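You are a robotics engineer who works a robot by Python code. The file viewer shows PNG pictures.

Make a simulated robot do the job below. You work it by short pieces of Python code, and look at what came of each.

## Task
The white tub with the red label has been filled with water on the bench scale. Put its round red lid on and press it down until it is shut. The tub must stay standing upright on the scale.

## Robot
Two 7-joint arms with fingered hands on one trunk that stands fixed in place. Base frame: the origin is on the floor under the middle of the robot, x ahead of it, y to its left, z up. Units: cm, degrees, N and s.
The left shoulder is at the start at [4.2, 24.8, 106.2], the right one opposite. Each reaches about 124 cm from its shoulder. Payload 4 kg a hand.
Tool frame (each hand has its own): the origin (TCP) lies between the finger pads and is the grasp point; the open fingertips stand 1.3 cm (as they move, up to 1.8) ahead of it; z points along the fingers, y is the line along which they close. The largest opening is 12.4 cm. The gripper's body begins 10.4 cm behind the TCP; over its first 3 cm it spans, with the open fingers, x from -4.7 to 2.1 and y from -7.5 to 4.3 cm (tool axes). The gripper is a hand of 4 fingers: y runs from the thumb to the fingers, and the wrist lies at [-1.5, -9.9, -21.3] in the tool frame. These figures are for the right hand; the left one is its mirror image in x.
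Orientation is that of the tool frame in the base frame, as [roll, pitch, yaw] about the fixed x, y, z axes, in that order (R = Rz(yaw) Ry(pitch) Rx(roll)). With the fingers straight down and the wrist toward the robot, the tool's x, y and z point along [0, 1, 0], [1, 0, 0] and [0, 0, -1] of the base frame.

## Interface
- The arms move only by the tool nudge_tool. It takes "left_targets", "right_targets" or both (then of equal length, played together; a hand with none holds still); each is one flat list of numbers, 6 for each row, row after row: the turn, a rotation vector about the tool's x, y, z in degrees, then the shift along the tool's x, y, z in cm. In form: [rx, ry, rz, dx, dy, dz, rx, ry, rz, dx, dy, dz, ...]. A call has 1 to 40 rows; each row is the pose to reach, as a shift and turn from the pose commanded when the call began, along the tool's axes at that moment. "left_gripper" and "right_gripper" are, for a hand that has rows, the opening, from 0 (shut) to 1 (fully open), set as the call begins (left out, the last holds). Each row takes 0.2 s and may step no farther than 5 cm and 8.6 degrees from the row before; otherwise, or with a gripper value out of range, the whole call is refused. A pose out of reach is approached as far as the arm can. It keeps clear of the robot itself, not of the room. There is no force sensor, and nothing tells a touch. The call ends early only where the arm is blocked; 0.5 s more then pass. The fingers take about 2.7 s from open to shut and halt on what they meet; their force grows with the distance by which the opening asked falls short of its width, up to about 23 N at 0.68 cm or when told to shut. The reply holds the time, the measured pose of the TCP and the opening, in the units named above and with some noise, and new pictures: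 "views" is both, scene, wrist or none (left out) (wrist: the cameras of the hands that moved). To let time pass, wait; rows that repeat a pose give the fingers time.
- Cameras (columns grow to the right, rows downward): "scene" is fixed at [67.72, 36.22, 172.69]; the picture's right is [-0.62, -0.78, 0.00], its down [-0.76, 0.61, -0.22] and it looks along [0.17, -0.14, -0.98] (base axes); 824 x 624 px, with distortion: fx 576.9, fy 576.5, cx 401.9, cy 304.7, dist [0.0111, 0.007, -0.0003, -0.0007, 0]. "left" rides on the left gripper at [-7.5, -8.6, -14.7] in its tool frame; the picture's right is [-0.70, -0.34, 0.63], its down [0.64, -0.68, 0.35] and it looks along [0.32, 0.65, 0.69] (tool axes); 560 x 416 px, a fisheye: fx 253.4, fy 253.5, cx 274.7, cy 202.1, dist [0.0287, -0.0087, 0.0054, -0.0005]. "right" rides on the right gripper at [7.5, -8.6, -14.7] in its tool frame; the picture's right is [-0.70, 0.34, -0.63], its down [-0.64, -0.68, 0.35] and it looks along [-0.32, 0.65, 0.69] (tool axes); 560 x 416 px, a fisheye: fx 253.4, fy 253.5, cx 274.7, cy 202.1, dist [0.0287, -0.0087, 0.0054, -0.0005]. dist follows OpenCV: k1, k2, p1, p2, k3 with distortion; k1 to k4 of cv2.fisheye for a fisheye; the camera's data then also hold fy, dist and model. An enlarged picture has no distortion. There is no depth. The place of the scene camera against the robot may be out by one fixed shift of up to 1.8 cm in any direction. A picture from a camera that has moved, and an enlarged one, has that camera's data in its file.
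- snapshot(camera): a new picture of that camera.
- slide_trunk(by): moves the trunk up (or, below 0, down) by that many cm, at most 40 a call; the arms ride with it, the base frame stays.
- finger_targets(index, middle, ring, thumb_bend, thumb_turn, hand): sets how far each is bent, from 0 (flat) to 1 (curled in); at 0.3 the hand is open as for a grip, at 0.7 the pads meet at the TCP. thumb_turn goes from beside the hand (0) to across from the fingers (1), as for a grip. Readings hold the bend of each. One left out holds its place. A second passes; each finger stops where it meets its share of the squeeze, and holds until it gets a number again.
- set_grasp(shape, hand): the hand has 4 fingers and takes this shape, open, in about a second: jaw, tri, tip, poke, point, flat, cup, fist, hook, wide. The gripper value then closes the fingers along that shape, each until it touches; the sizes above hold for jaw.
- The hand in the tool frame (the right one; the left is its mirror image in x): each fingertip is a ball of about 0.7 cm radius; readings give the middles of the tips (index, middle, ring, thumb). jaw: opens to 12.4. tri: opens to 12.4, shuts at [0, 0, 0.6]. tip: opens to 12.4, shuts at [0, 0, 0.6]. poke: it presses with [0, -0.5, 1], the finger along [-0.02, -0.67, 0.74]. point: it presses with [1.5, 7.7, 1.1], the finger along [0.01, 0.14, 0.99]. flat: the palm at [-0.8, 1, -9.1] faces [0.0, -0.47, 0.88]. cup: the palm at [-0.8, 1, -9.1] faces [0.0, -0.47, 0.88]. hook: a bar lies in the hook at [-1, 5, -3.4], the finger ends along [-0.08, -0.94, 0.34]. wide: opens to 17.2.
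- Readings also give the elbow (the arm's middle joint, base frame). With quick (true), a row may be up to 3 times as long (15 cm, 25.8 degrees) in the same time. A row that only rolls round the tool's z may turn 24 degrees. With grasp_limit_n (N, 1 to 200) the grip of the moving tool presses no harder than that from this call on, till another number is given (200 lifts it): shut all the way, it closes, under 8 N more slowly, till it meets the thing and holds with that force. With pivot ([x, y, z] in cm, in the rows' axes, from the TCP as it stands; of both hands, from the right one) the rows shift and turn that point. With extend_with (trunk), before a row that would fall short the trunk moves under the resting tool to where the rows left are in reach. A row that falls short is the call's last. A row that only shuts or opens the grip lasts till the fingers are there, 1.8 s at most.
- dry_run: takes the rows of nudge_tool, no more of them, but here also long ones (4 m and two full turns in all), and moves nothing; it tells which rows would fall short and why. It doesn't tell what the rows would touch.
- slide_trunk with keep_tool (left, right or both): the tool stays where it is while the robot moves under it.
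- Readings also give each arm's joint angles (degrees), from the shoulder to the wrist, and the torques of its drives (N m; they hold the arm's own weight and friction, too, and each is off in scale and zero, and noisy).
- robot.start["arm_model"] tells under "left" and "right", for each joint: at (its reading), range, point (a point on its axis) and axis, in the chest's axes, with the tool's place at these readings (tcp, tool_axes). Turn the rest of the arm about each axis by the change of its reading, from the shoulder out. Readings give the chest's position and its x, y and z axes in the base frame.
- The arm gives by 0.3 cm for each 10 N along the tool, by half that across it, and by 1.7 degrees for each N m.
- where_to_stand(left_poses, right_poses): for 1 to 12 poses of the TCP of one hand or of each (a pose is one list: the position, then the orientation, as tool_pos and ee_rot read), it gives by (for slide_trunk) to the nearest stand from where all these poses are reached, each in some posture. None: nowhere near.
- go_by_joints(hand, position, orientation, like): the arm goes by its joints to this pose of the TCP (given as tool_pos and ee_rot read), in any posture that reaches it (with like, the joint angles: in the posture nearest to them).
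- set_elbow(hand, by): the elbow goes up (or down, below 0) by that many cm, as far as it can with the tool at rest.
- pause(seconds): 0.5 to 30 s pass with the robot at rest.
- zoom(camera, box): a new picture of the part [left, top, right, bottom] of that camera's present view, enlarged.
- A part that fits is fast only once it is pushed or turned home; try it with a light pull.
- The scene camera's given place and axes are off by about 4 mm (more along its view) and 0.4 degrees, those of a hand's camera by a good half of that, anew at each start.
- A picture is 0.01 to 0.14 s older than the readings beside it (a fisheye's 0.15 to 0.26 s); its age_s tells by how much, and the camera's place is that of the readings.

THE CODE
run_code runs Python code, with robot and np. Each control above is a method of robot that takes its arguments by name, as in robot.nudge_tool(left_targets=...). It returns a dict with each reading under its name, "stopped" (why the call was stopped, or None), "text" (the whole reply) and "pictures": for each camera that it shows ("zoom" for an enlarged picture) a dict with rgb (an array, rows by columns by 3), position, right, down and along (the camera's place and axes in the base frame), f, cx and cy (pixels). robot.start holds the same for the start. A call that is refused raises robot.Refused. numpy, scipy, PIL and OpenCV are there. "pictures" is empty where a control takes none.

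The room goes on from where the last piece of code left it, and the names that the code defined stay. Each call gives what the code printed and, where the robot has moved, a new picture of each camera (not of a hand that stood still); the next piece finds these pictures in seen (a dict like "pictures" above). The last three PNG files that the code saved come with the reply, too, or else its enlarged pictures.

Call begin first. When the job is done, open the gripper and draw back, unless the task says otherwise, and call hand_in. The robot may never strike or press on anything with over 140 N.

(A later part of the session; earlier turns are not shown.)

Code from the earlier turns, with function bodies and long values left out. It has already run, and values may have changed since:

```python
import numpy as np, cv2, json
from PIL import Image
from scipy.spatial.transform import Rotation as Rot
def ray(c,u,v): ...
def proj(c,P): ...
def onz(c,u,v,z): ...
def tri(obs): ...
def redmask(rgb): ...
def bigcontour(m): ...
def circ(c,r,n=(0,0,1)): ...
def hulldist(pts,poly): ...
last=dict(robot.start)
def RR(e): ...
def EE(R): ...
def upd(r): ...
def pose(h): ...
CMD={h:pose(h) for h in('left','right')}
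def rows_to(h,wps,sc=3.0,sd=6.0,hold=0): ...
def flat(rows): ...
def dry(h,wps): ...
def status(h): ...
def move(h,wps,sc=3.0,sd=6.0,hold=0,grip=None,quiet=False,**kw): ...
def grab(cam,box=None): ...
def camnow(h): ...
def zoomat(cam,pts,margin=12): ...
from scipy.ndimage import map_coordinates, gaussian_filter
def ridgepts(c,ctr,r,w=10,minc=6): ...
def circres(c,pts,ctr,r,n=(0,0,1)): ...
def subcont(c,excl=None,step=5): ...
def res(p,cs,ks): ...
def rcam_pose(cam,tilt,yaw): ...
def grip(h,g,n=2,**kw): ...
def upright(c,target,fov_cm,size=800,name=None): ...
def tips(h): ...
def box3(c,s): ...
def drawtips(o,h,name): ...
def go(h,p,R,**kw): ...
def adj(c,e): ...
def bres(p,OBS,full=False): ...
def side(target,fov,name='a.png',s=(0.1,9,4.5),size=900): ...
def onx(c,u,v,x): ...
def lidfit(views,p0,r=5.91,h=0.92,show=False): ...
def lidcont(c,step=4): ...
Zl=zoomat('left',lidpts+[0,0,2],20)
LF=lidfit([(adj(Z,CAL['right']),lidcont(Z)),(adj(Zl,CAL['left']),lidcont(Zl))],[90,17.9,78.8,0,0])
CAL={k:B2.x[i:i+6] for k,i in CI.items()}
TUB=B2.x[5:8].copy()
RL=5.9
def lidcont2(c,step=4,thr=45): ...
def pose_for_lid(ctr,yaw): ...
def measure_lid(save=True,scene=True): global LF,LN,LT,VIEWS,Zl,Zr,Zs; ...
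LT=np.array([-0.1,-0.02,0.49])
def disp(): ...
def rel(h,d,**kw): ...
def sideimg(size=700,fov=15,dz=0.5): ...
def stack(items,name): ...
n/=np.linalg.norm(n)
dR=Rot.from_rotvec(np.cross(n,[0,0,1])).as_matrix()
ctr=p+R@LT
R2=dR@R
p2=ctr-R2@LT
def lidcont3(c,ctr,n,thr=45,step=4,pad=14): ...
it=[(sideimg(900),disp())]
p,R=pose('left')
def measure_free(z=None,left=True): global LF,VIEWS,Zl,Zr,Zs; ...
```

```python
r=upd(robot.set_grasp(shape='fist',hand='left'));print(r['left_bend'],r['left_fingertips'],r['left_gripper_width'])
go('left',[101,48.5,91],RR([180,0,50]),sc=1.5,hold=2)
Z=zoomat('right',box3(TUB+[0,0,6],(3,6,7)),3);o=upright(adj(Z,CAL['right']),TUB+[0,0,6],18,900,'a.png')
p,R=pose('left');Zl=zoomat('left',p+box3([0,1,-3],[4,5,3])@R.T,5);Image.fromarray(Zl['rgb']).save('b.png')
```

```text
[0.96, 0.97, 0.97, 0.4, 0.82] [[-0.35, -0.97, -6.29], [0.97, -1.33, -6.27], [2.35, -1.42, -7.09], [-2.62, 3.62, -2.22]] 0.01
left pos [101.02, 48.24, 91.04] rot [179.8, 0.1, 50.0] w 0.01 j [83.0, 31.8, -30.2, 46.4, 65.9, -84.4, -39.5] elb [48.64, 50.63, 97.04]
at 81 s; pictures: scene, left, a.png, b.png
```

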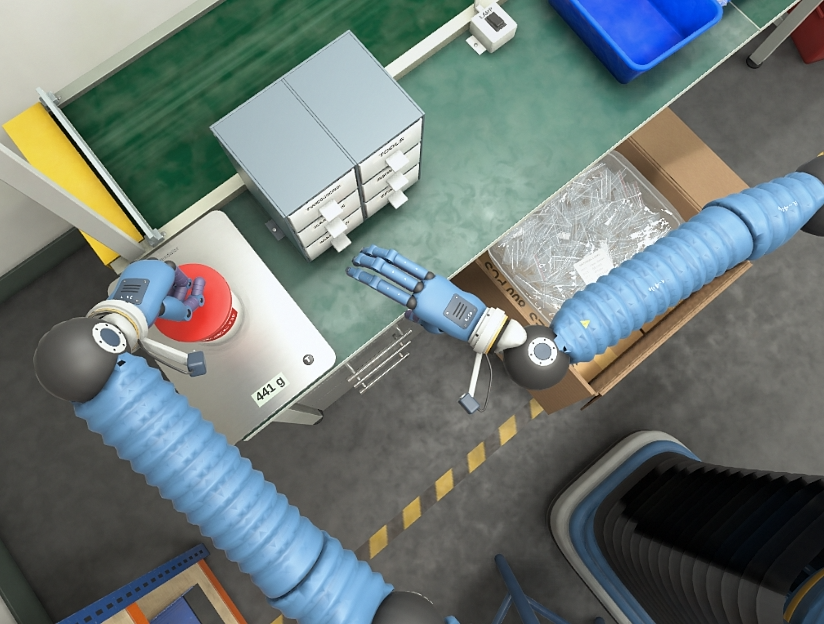

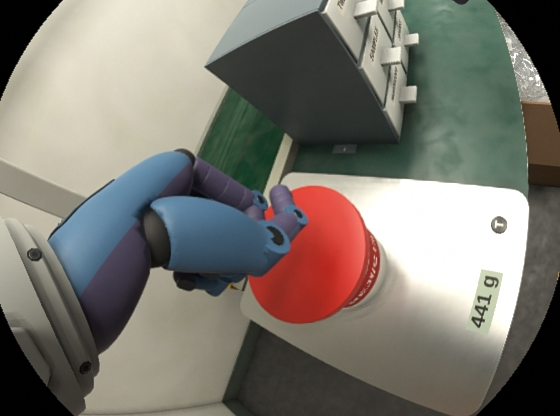

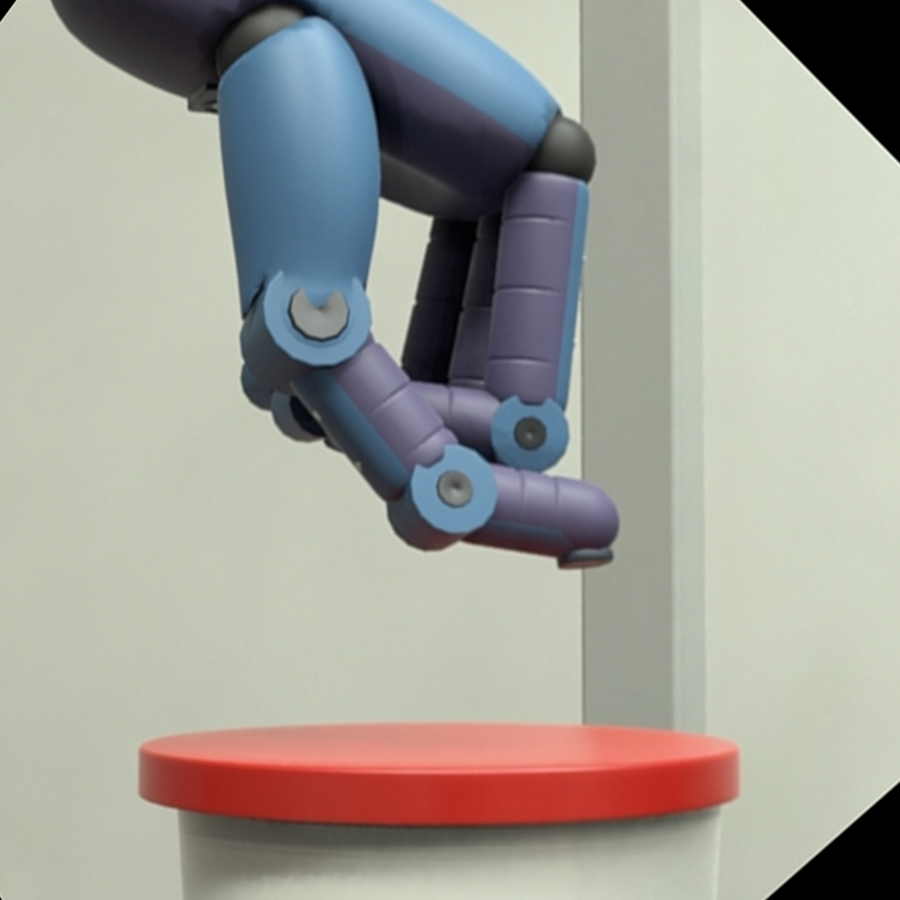

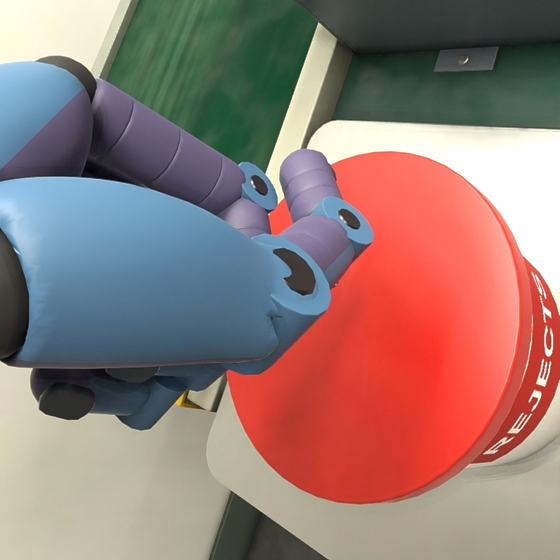

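```python
go('left',[101,48.3,94],RR([180,0,50]),sc=1.5,hold=1)
r=upd(robot.finger_targets(thumb_turn=0.0,thumb_bend=0.1,hand='left'));print(r['left_bend'],r['left_fingertips'])
r=upd(robot.pause(seconds=1));print(r['left_bend'],r['left_fingertips'])
go('left',[101,48.3,91],RR([180,0,50]),sc=1.5,hold=2)
Z=zoomat('right',box3(TUB+[0,0,7],(3,6,7)),3);o=upright(adj(Z,CAL['right']),TUB+[0,0,7],18,900,'a.png')
p,R=pose('left');Zl=zoomat('left',p+box3([0,1,-3],[4,5,3])@R.T,5);Image.fromarray(Zl['rgb']).save('b.png')
```

```text
left pos [100.94, 48.59, 93.89] rot [-179.6, -0.1, 50.1] w 0.01 j [85.6, 31.3, -30.6, 45.2, 65.1, -86.2, -39.3] elb [49.03, 50.08, 98.73]
[0.98, 1.0, 1.0, 0.4, 0.73] [[-0.36, -1.11, -6.71], [0.96, -1.2, -6.99], [2.37, -1.32, -7.63], [-4.06, 0.65, -0.68]]
[0.98, 1.0, 1.0, 0.4, 0.64] [[-0.36, -1.11, -6.71], [0.96, -1.2, -6.99], [2.37, -1.32, -7.63], [-5.76, -2.58, -0.41]]
left pos [100.98, 48.06, 91.12] rot [179.9, 0.5, 49.9] w 7.79 j [83.2, 31.4, -29.8, 46.0, 65.5, -84.7, -39.5] elb [48.69, 50.25, 97.09]
at 86 s; pictures: scene, left, a.png, b.png
```

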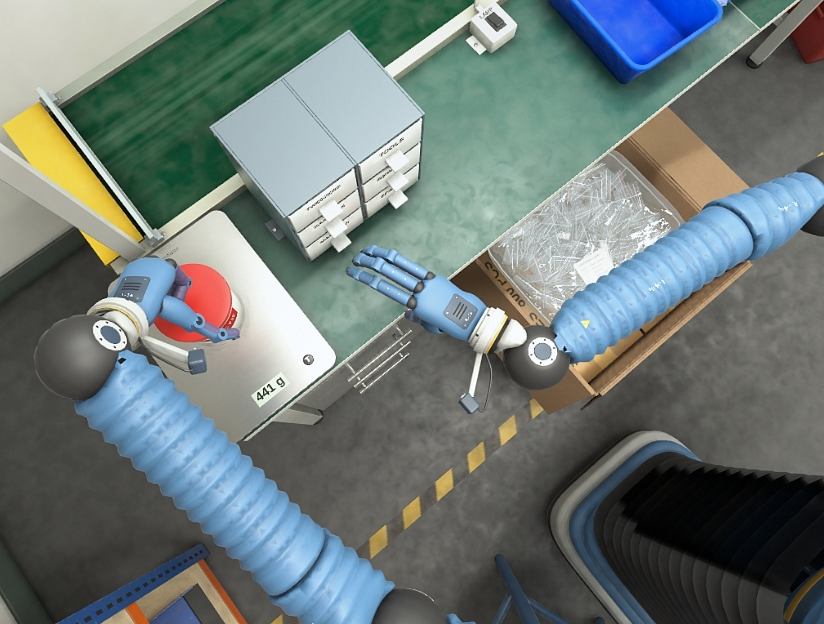

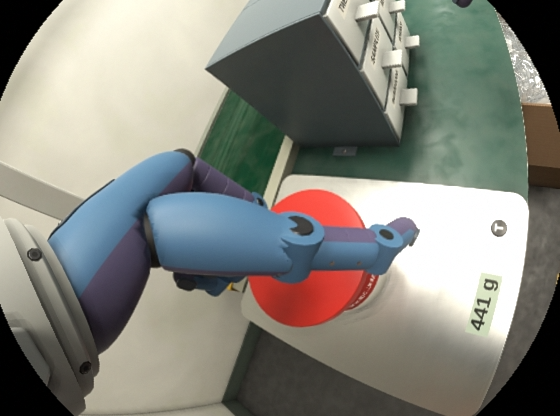

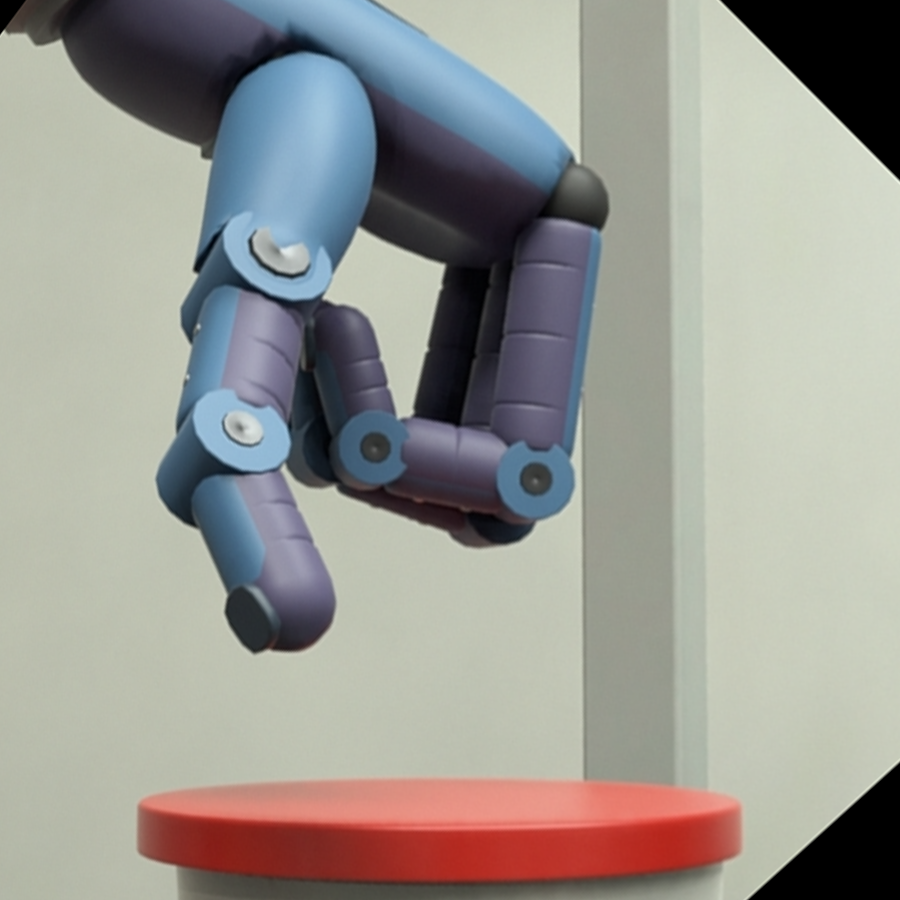

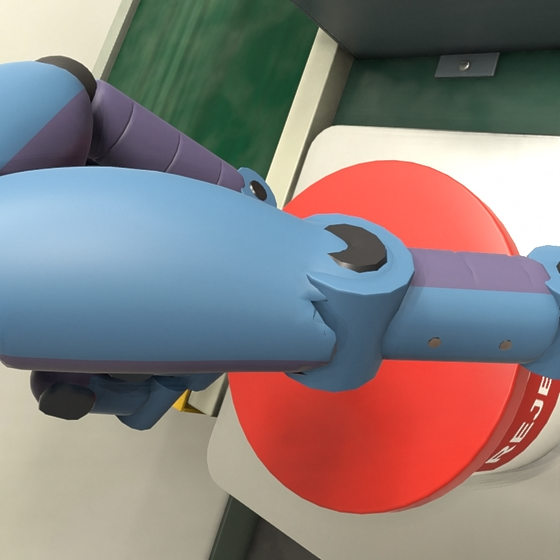

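```python
r=upd(robot.nudge_tool(left_targets=[0.]*6,grasp_limit_n=200));print(r['left_bend'],r['left_fingertips'])
r=upd(robot.finger_targets(thumb_turn=0.0,thumb_bend=0.1,hand='left'));print(r['left_bend'],r['left_fingertips'])
for i in range(3):
    r=upd(robot.pause(seconds=2));print(r['left_bend'],r['left_fingertips'])
status('left')
Z=zoomat('right',box3(TUB+[0,0,7],(3,6,7)),3);o=upright(adj(Z,CAL['right']),TUB+[0,0,7],18,900,'a.png')
p,R=pose('left');Zl=zoomat('left',p+box3([0,1,-3],[4,5,3])@R.T,5);Image.fromarray(Zl['rgb']).save('b.png')
```

```text
[0.98, 1.0, 1.0, 0.4, 0.38] [[-0.36, -1.11, -6.71], [0.96, -1.2, -6.99], [2.37, -1.32, -7.63], [-9.82, -4.83, -3.56]]
[0.98, 1.0, 1.0, 0.36, 0.06] [[-0.36, -1.11, -6.71], [0.96, -1.2, -6.99], [2.37, -1.32, -7.63], [-12.58, -2.96, -8.35]]
[0.98, 1.0, 1.0, 0.15, 0.0] [[-0.36, -1.11, -6.71], [0.96, -1.2, -6.99], [2.37, -1.32, -7.63], [-12.74, -2.58, -9.4]]
[0.98, 1.0, 1.0, 0.15, 0.0] [[-0.36, -1.11, -6.71], [0.96, -1.2, -6.99], [2.37, -1.32, -7.63], [-12.74, -2.58, -9.4]]
[0.98, 1.0, 1.0, 0.15, 0.0] [[-0.36, -1.11, -6.71], [0.96, -1.2, -6.99], [2.37, -1.32, -7.63], [-12.74, -2.58, -9.4]]
left pos [100.97, 48.06, 91.15] rot [179.9, 0.5, 50.0] w 11.26 j [83.2, 31.4, -29.8, 46.0, 65.5, -84.7, -39.5] elb [48.69, 50.25, 97.09]
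at 94 s; pictures: scene, left, a.png, b.png
```

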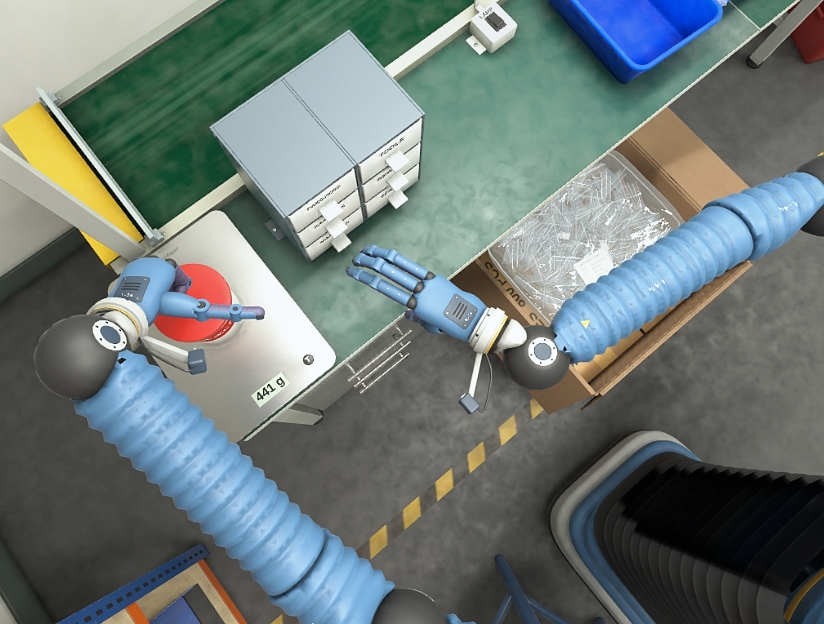

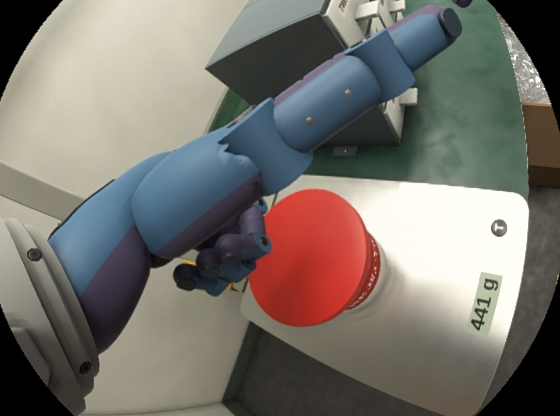

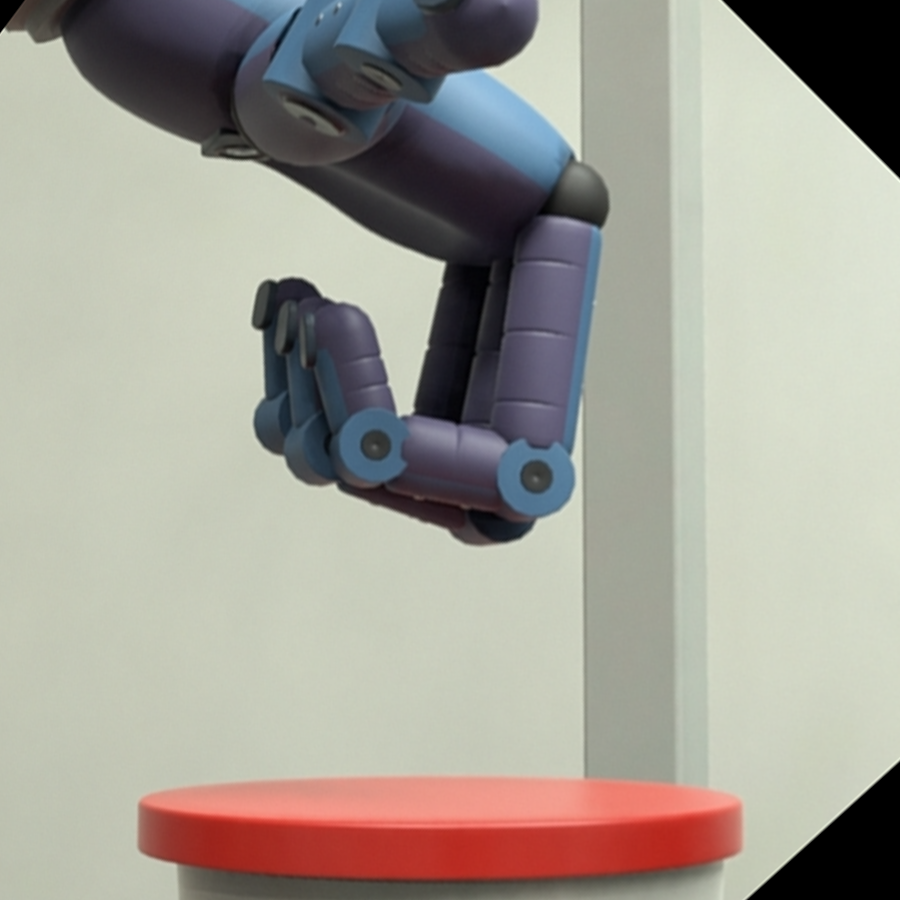

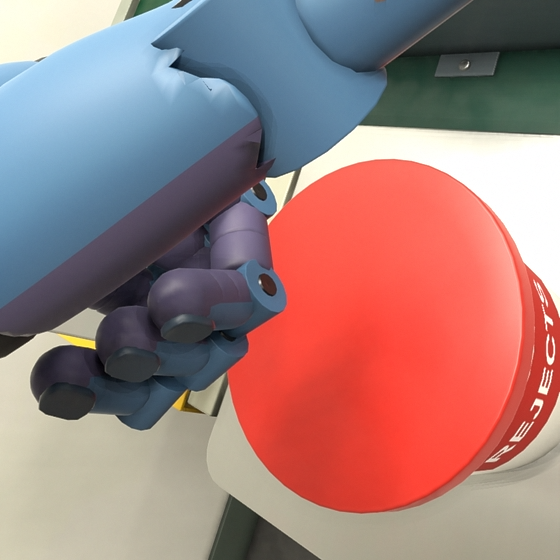

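```python
p,R=pose('left')
P,e=tri([(o,536,476),(adj(Zl,CAL['left']),258,190)]);print('index pip face',R.T@(P-p),e)
def ontoolx(c,u,v,x):
    d=R.T@ray(c,u,v);q=R.T@(c['position']-p);return q+d*(x-q[0])/d[0]
print('mid low',ontoolx(o,485,545,0.9),'index low',ontoolx(o,530,517,-0.6))
KN=ontoolx(o,485,545,0.9);print(p+R@KN)
```

```text
index pip face [-1.49  2.68 -3.68] [np.float64(0.03476857642133599), np.float64(0.03476857642130708)]
mid low [ 0.9   2.46 -2.43] index low [-0.6   2.86 -2.92]
[103.44  47.19  93.57]
at 94 s; pictures: none, as the robot has not moved
```

```python
Rp=RR([180,0,50])
def kn(): p,R=pose('left');return p+R@KN
go('left',np.array([102.28,47.55,89.5])-Rp@KN,Rp,sc=1.0,hold=2);print(kn())
it=[(sideimg(900),disp())]
d=np.array([102.28,47.55,88.75])-kn()
rel('left',d,sc=0.3,hold=2);print(kn(),last['left_joint torques']);it.append((sideimg(900),disp()))
stack(it,'a.png')
```

```text
left pos [99.85, 48.6, 87.0] rot [180.0, -0.1, 50.0] w 11.26 j [78.7, 33.5, -30.4, 50.4, 67.0, -82.5, -38.7] elb [46.8, 51.84, 93.71]
[102.31  47.7   89.43]
left pos [99.87, 48.37, 86.3] rot [180.0, -0.1, 50.0] w 11.26 j [78.3, 33.4, -30.4, 50.5, 66.9, -82.1, -38.8] elb [46.95, 51.96, 93.78]
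[102.33  47.47  88.73] [48.44, 8.81, 9.38, 11.35, 0.63, 0.23, 0.16]
at 96 s; pictures: scene, left, a.png
```

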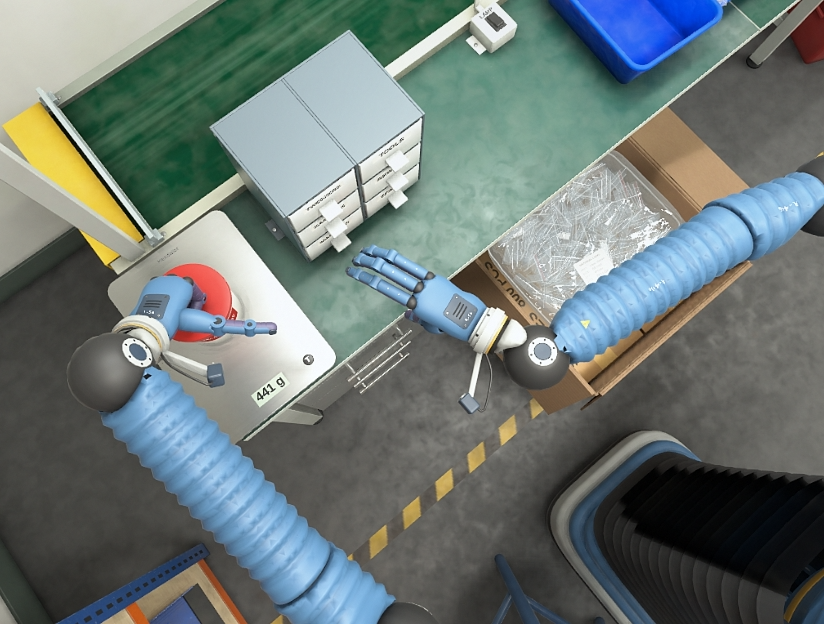

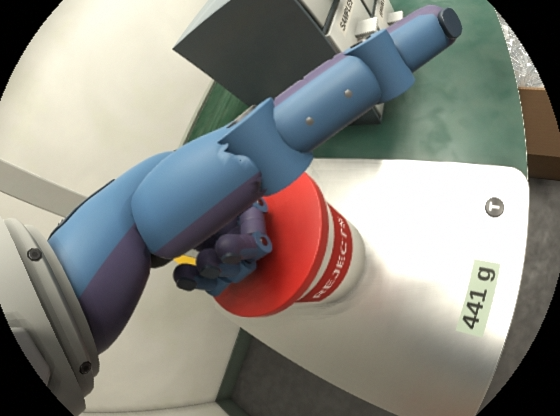

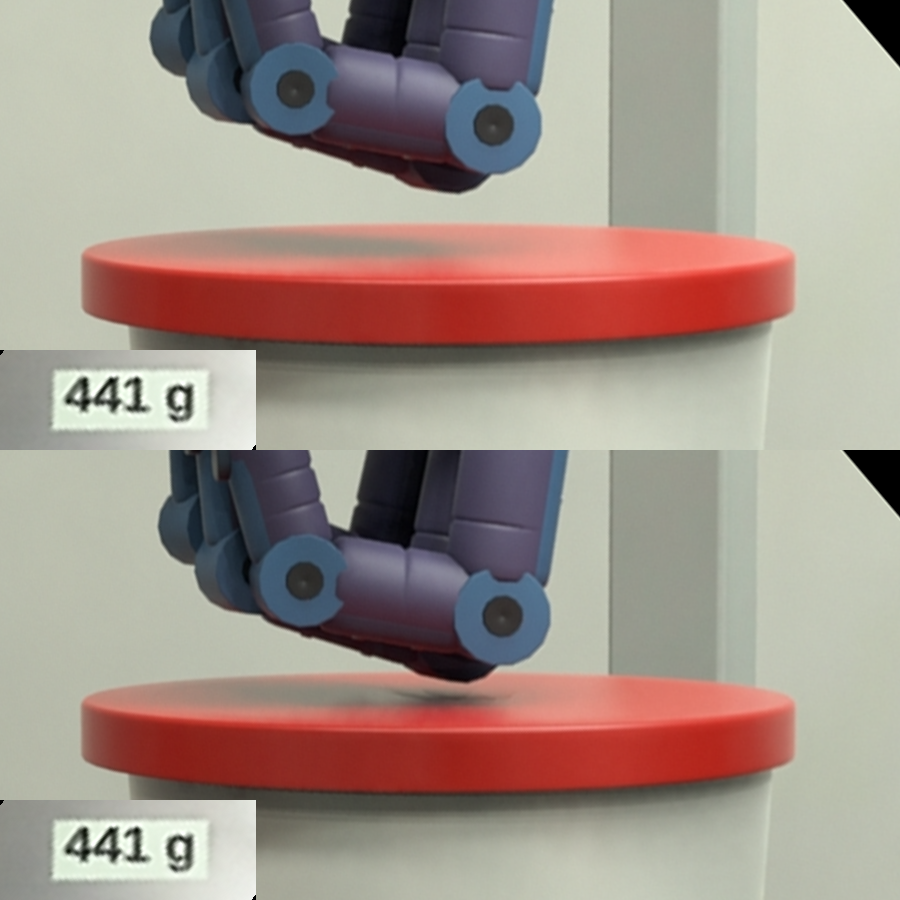

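```python
it=[]
for d in([-0.05,0.15,-0.2],[0,0,-0.15],[0,0,-0.1]):
    rel('left',d,sc=0.3,hold=3,quiet=True);print(kn(),last['left_joint torques']);it.append((sideimg(900),disp()))
stack(it,'a.png')
```

```text
[102.21  47.69  88.45] [48.25, 8.6, 9.31, 10.82, 0.52, 0.25, 0.14]
[102.31  47.64  88.42] [45.71, 8.54, 8.3, 10.24, 0.57, 0.0, 0.11]
[102.32  47.63  88.4 ] [43.53, 9.15, 7.96, 9.06, 0.1, -0.02, 0.06]
at 99 s; pictures: scene, left, a.png
```

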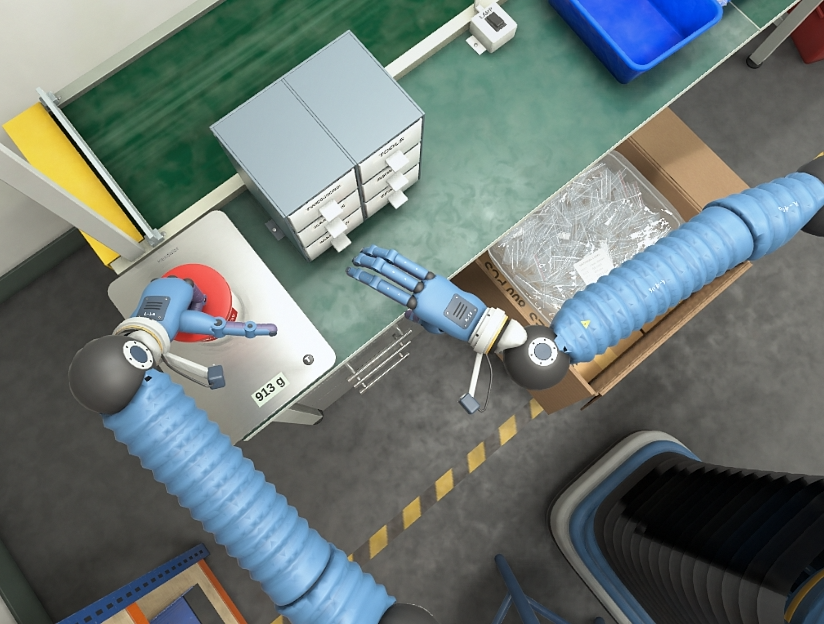

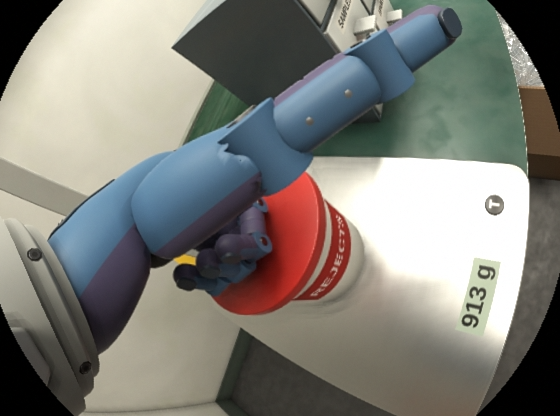

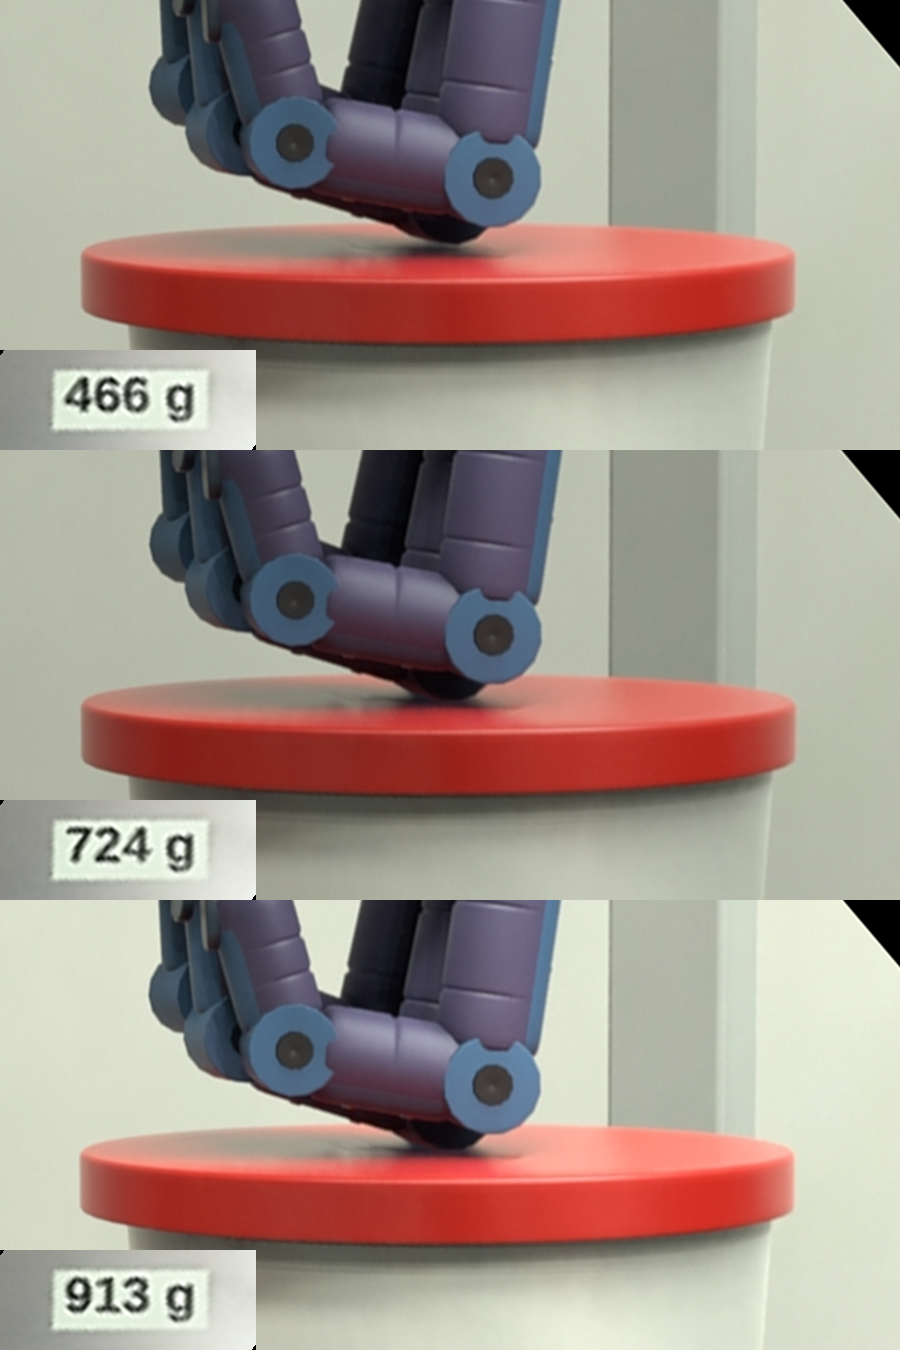

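```python
def edges(img):
    a=img.astype(float);m=(a[...,0]>1.35*a[...,1])&(a[...,0]>1.4*a[...,2])&(a[...,0]>60)
    cols=np.where(m[262:300].sum(0)>15)[0];c=np.where(m[:,430:450].mean(1)>.5)[0]
    return cols.min(),cols.max(),(cols.min()+cols.max())/2,c.max()
it=[]
for d in([0,0,0.16],[0.06,-0.21,0]):
    rel('left',d,sc=0.1,hold=3,quiet=True);print(kn());it.append((sideimg(900),disp()));print(edges(it[-1][0]))
stack(it,'a.png')
```

```text
[102.3   47.67  88.42]
(np.int64(82), np.int64(789), np.float64(435.5), np.int64(344))
[102.42  47.52  88.47]
(np.int64(93), np.int64(802), np.float64(447.5), np.int64(342))
at 102 s; pictures: scene, a.png
```

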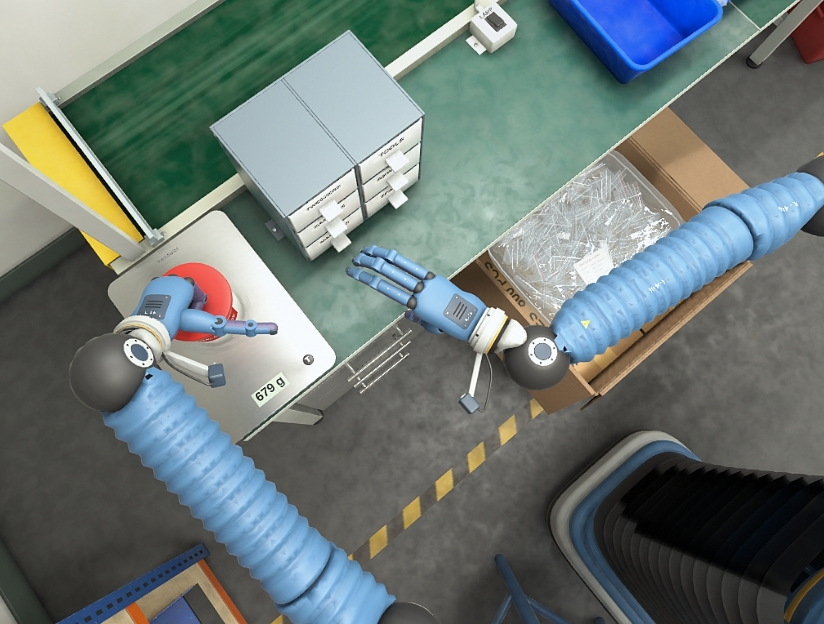

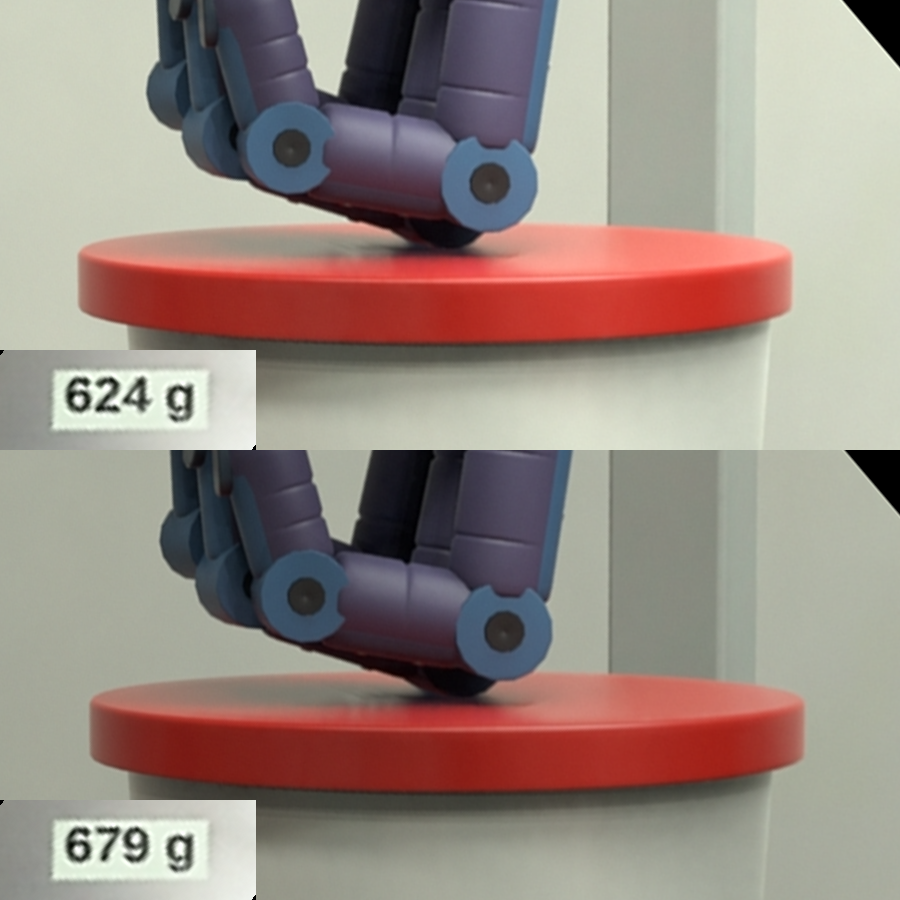

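```python
it=[]
for d in([0,0,-0.45],[0,0,-0.5],[0,0,-0.5]):
    r=rel('left',d,sc=0.15,hold=3,quiet=True);print(kn(),last['left_ee_rot'],last['left_joint torques'],last['left_bend']);it.append((sideimg(900),disp()));print(edges(it[-1][0]))
    if r['stopped']:break
stack(it,'a.png')
```

```text
[102.41  47.52  88.45] [179.4, -0.2, 50.1] [38.28, 8.43, 5.61, 7.46, -0.07, -0.86, 0.16] [0.98, 1.0, 1.0, 0.15, 0.0]
(np.int64(94), np.int64(802), np.float64(448.0), np.int64(346))
[102.46  47.42  88.42] [179.1, -0.5, 50.0] [32.13, 9.25, 3.29, 4.38, -0.93, -1.5, 0.08] [0.98, 1.0, 1.0, 0.15, 0.0]
(np.int64(98), np.int64(804), np.float64(451.0), np.int64(339))
[102.53  47.48  88.36] [178.5, -0.7, 50.0] [23.8, 8.07, 0.07, 0.76, -1.65, -2.33, 0.07] [0.98, 1.0, 1.0, 0.15, 0.0]
(np.int64(98), np.int64(804), np.float64(451.0), np.int64(339))
at 107 s; pictures: scene, a.png
```

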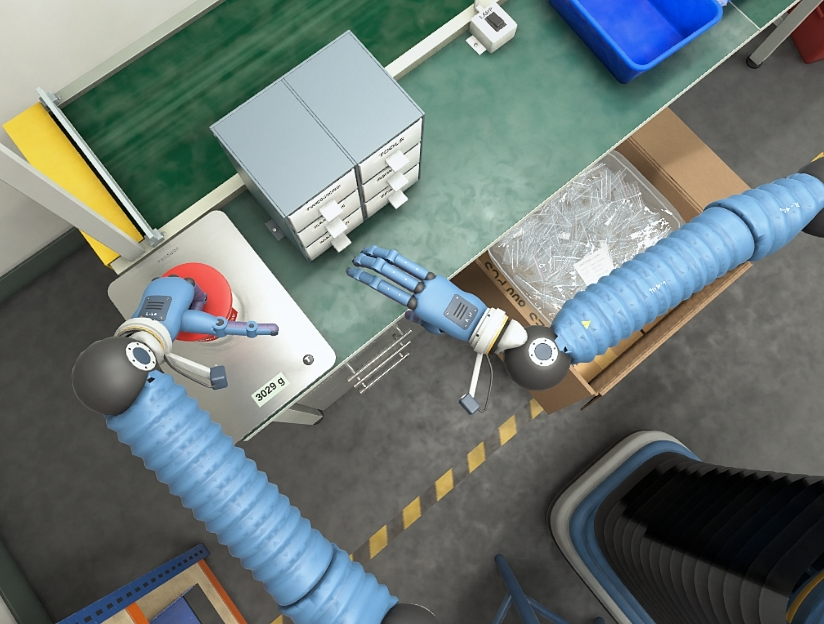

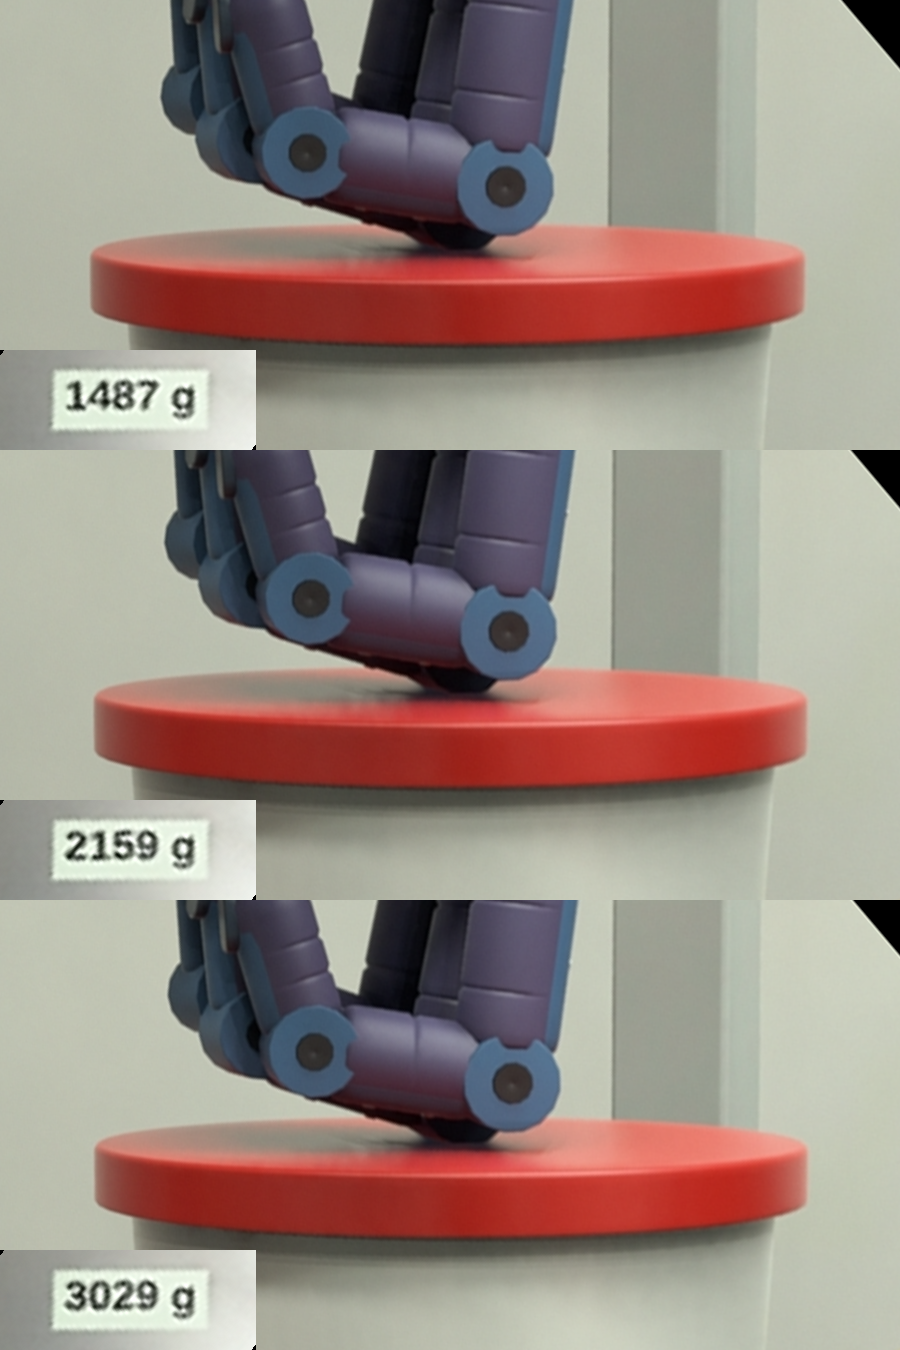

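```python
it=[]
for d in([-0.03,0.03,-0.55],[-0.03,0.03,-0.55]):
    r=rel('left',d,sc=0.15,hold=5,quiet=True);print(kn(),last['left_ee_rot'],last['left_joint torques'],last['left_bend']);it.append((sideimg(900),disp()));print(edges(it[-1][0]))
    if r['stopped']:break
stack(it,'a.png')
```

```text
[102.52  47.47  88.35] [178.2, -1.0, 49.9] [15.54, 8.15, -2.62, -2.5, -2.41, -3.54, 0.07] [0.98, 1.0, 1.0, 0.15, 0.0]
(np.int64(98), np.int64(806), np.float64(452.0), np.int64(347))
[102.45  47.5   88.29] [177.7, -1.1, 49.9] [7.97, 8.32, -6.27, -6.32, -3.22, -4.72, 0.02] [0.98, 1.0, 1.0, 0.15, 0.0]
(np.int64(97), np.int64(806), np.float64(451.5), np.int64(347))
at 110 s; pictures: scene, a.png
```

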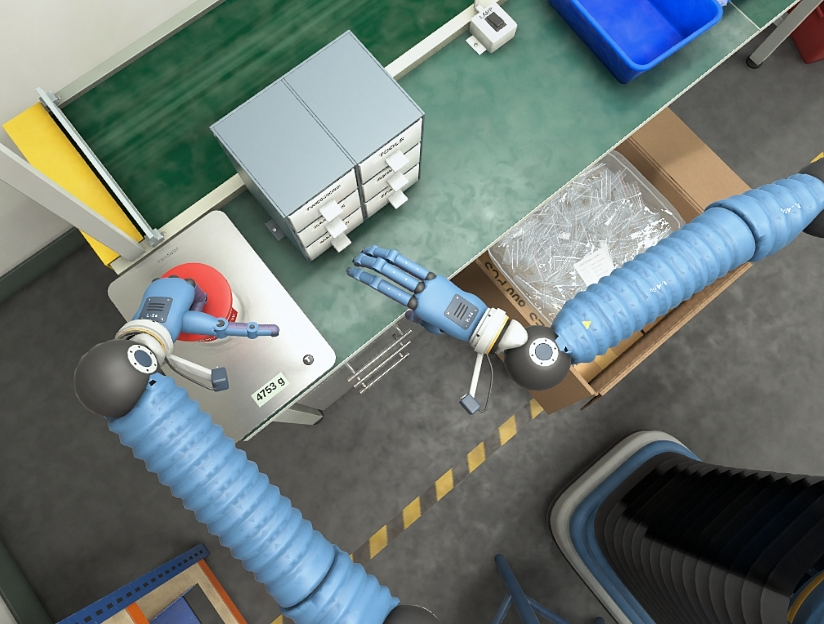

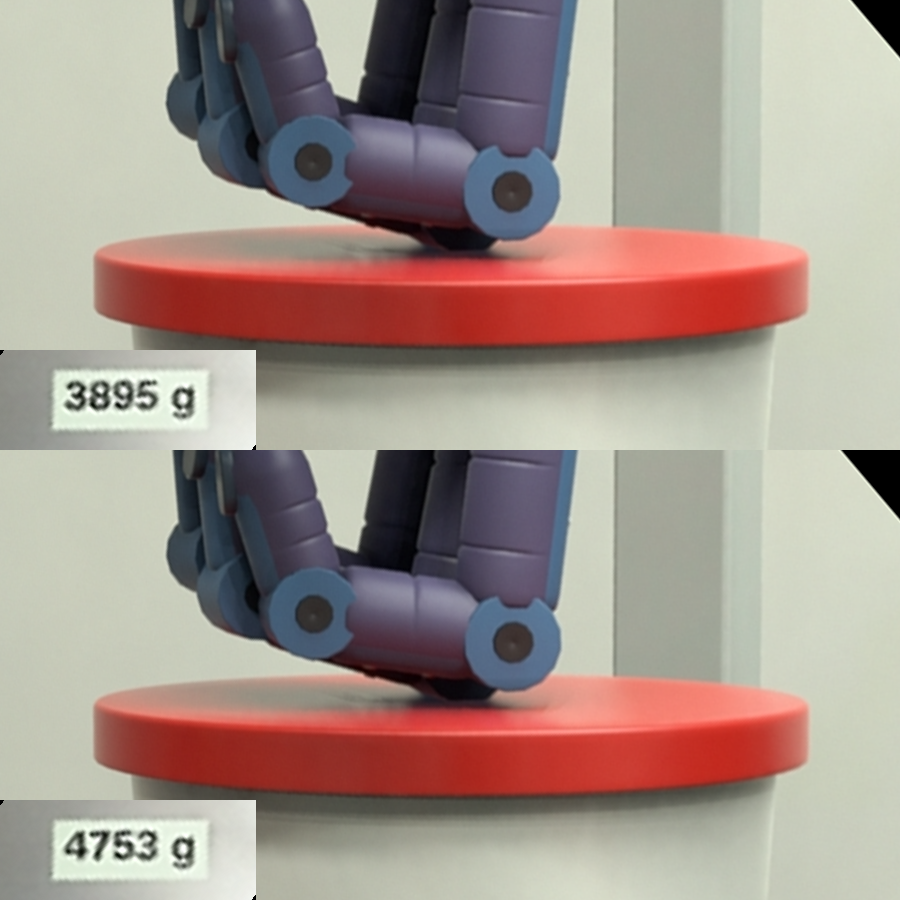

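```python
def tubedges(img):
    g=gaussian_filter(img.astype(float).mean(2),1)[335:345].mean(0);d=np.abs(np.gradient(g))
    return 110+np.argmax(d[110:160]),750+np.argmax(d[750:795])
it=[]
for d in([0.06,-0.06,2.53],[-0.11,0.18,0],[0.11,-0.18,0]):
    r=rel('left',d,sc=0.25 if d[2] else 0.1,hold=4,quiet=True);print(kn());it.append((sideimg(900),disp()));print(edges(it[-1][0]),tubedges(it[-1][0]))
    if r['stopped']:break
stack(it,'a.png')
```

```text
[102.36  47.45  88.53]
(np.int64(97), np.int64(802), np.float64(449.5), np.int64(339)) (np.int64(129), np.int64(767))
[102.34  47.73  88.54]
(np.int64(96), np.int64(802), np.float64(449.0), np.int64(337)) (np.int64(129), np.int64(766))
[102.42  47.52  88.56]
(np.int64(97), np.int64(803), np.float64(450.0), np.int64(338)) (np.int64(130), np.int64(767))
at 116 s; pictures: scene, a.png
```

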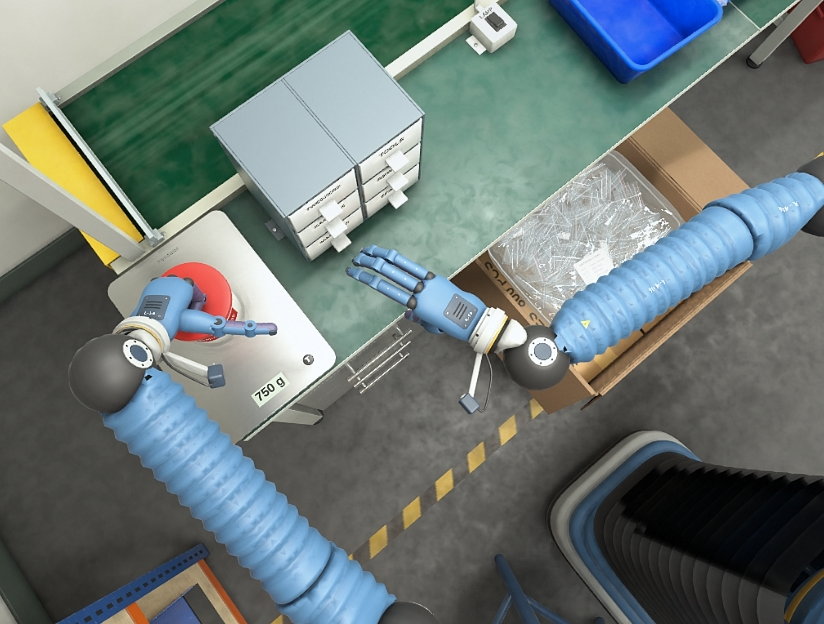

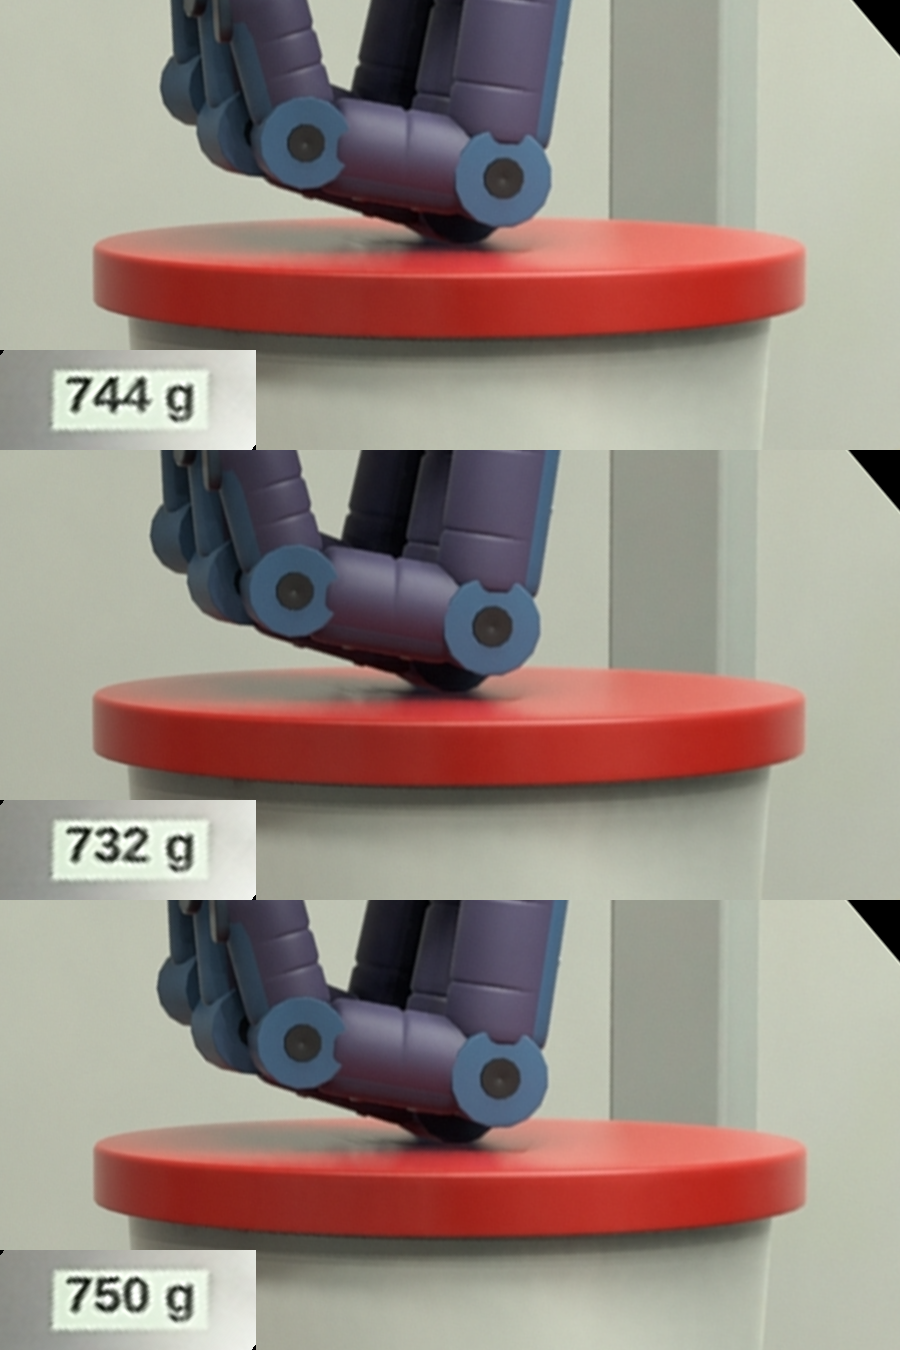

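```python
rel('left',[0,0,1.5],sc=0.4,quiet=True)
go('left',[101,48,98],RR([180,0,47]),sc=2,hold=1)
r=upd(robot.set_grasp(shape='tri',hand='left'));r=upd(robot.pause(seconds=2));print(r['left_bend'],r['left_fingertips'])
measure_free()
Rg2=RR([180,0,45]);ctr=LF[:3].copy();pg=np.array([ctr[0],ctr[1],0])-Rg2@np.array([-0.05,-0.05,0])
go('left',[pg[0],pg[1],91],Rg2,sc=1.5,hold=2);print(pg,last['left_fingertips'])
stack([(sideimg(900,17),disp())],'a.png')
```

```text
left pos [101.0, 47.93, 97.92] rot [179.8, 0.0, 47.1] w 11.25 j [88.9, 30.3, -30.1, 42.9, 65.8, -88.9, -41.8] elb [49.84, 49.45, 101.69]
[0.3, 0.3, 0.95, 0.37, 0.98] [[-0.85, 6.86, 0.46], [0.86, 6.93, 0.41], [2.38, -1.03, -6.78], [-0.02, -6.92, 0.05]]
R+S lid ctr [102.32  47.42  88.64] tilt x,y deg [ 0.07 -0.02] med 0.5053998193975477
R+L lid ctr [102.39  47.48  88.64] tilt x,y deg [ 0.02 -0.04] med 0.6349313073719178
left pos [102.57, 47.46, 90.75] rot [-179.8, 0.1, 45.4] w 10.68 j [86.5, 29.3, -31.8, 39.2, 67.5, -84.8, -46.5] elb [50.25, 48.47, 99.19]
[102.39  47.42   0.  ] [[-0.85, 6.86, 0.46], [0.86, 6.93, 0.41], [2.38, -1.03, -6.78], [-0.02, -6.92, 0.05]]
at 126 s; pictures: scene, left, m.png, a.png
```

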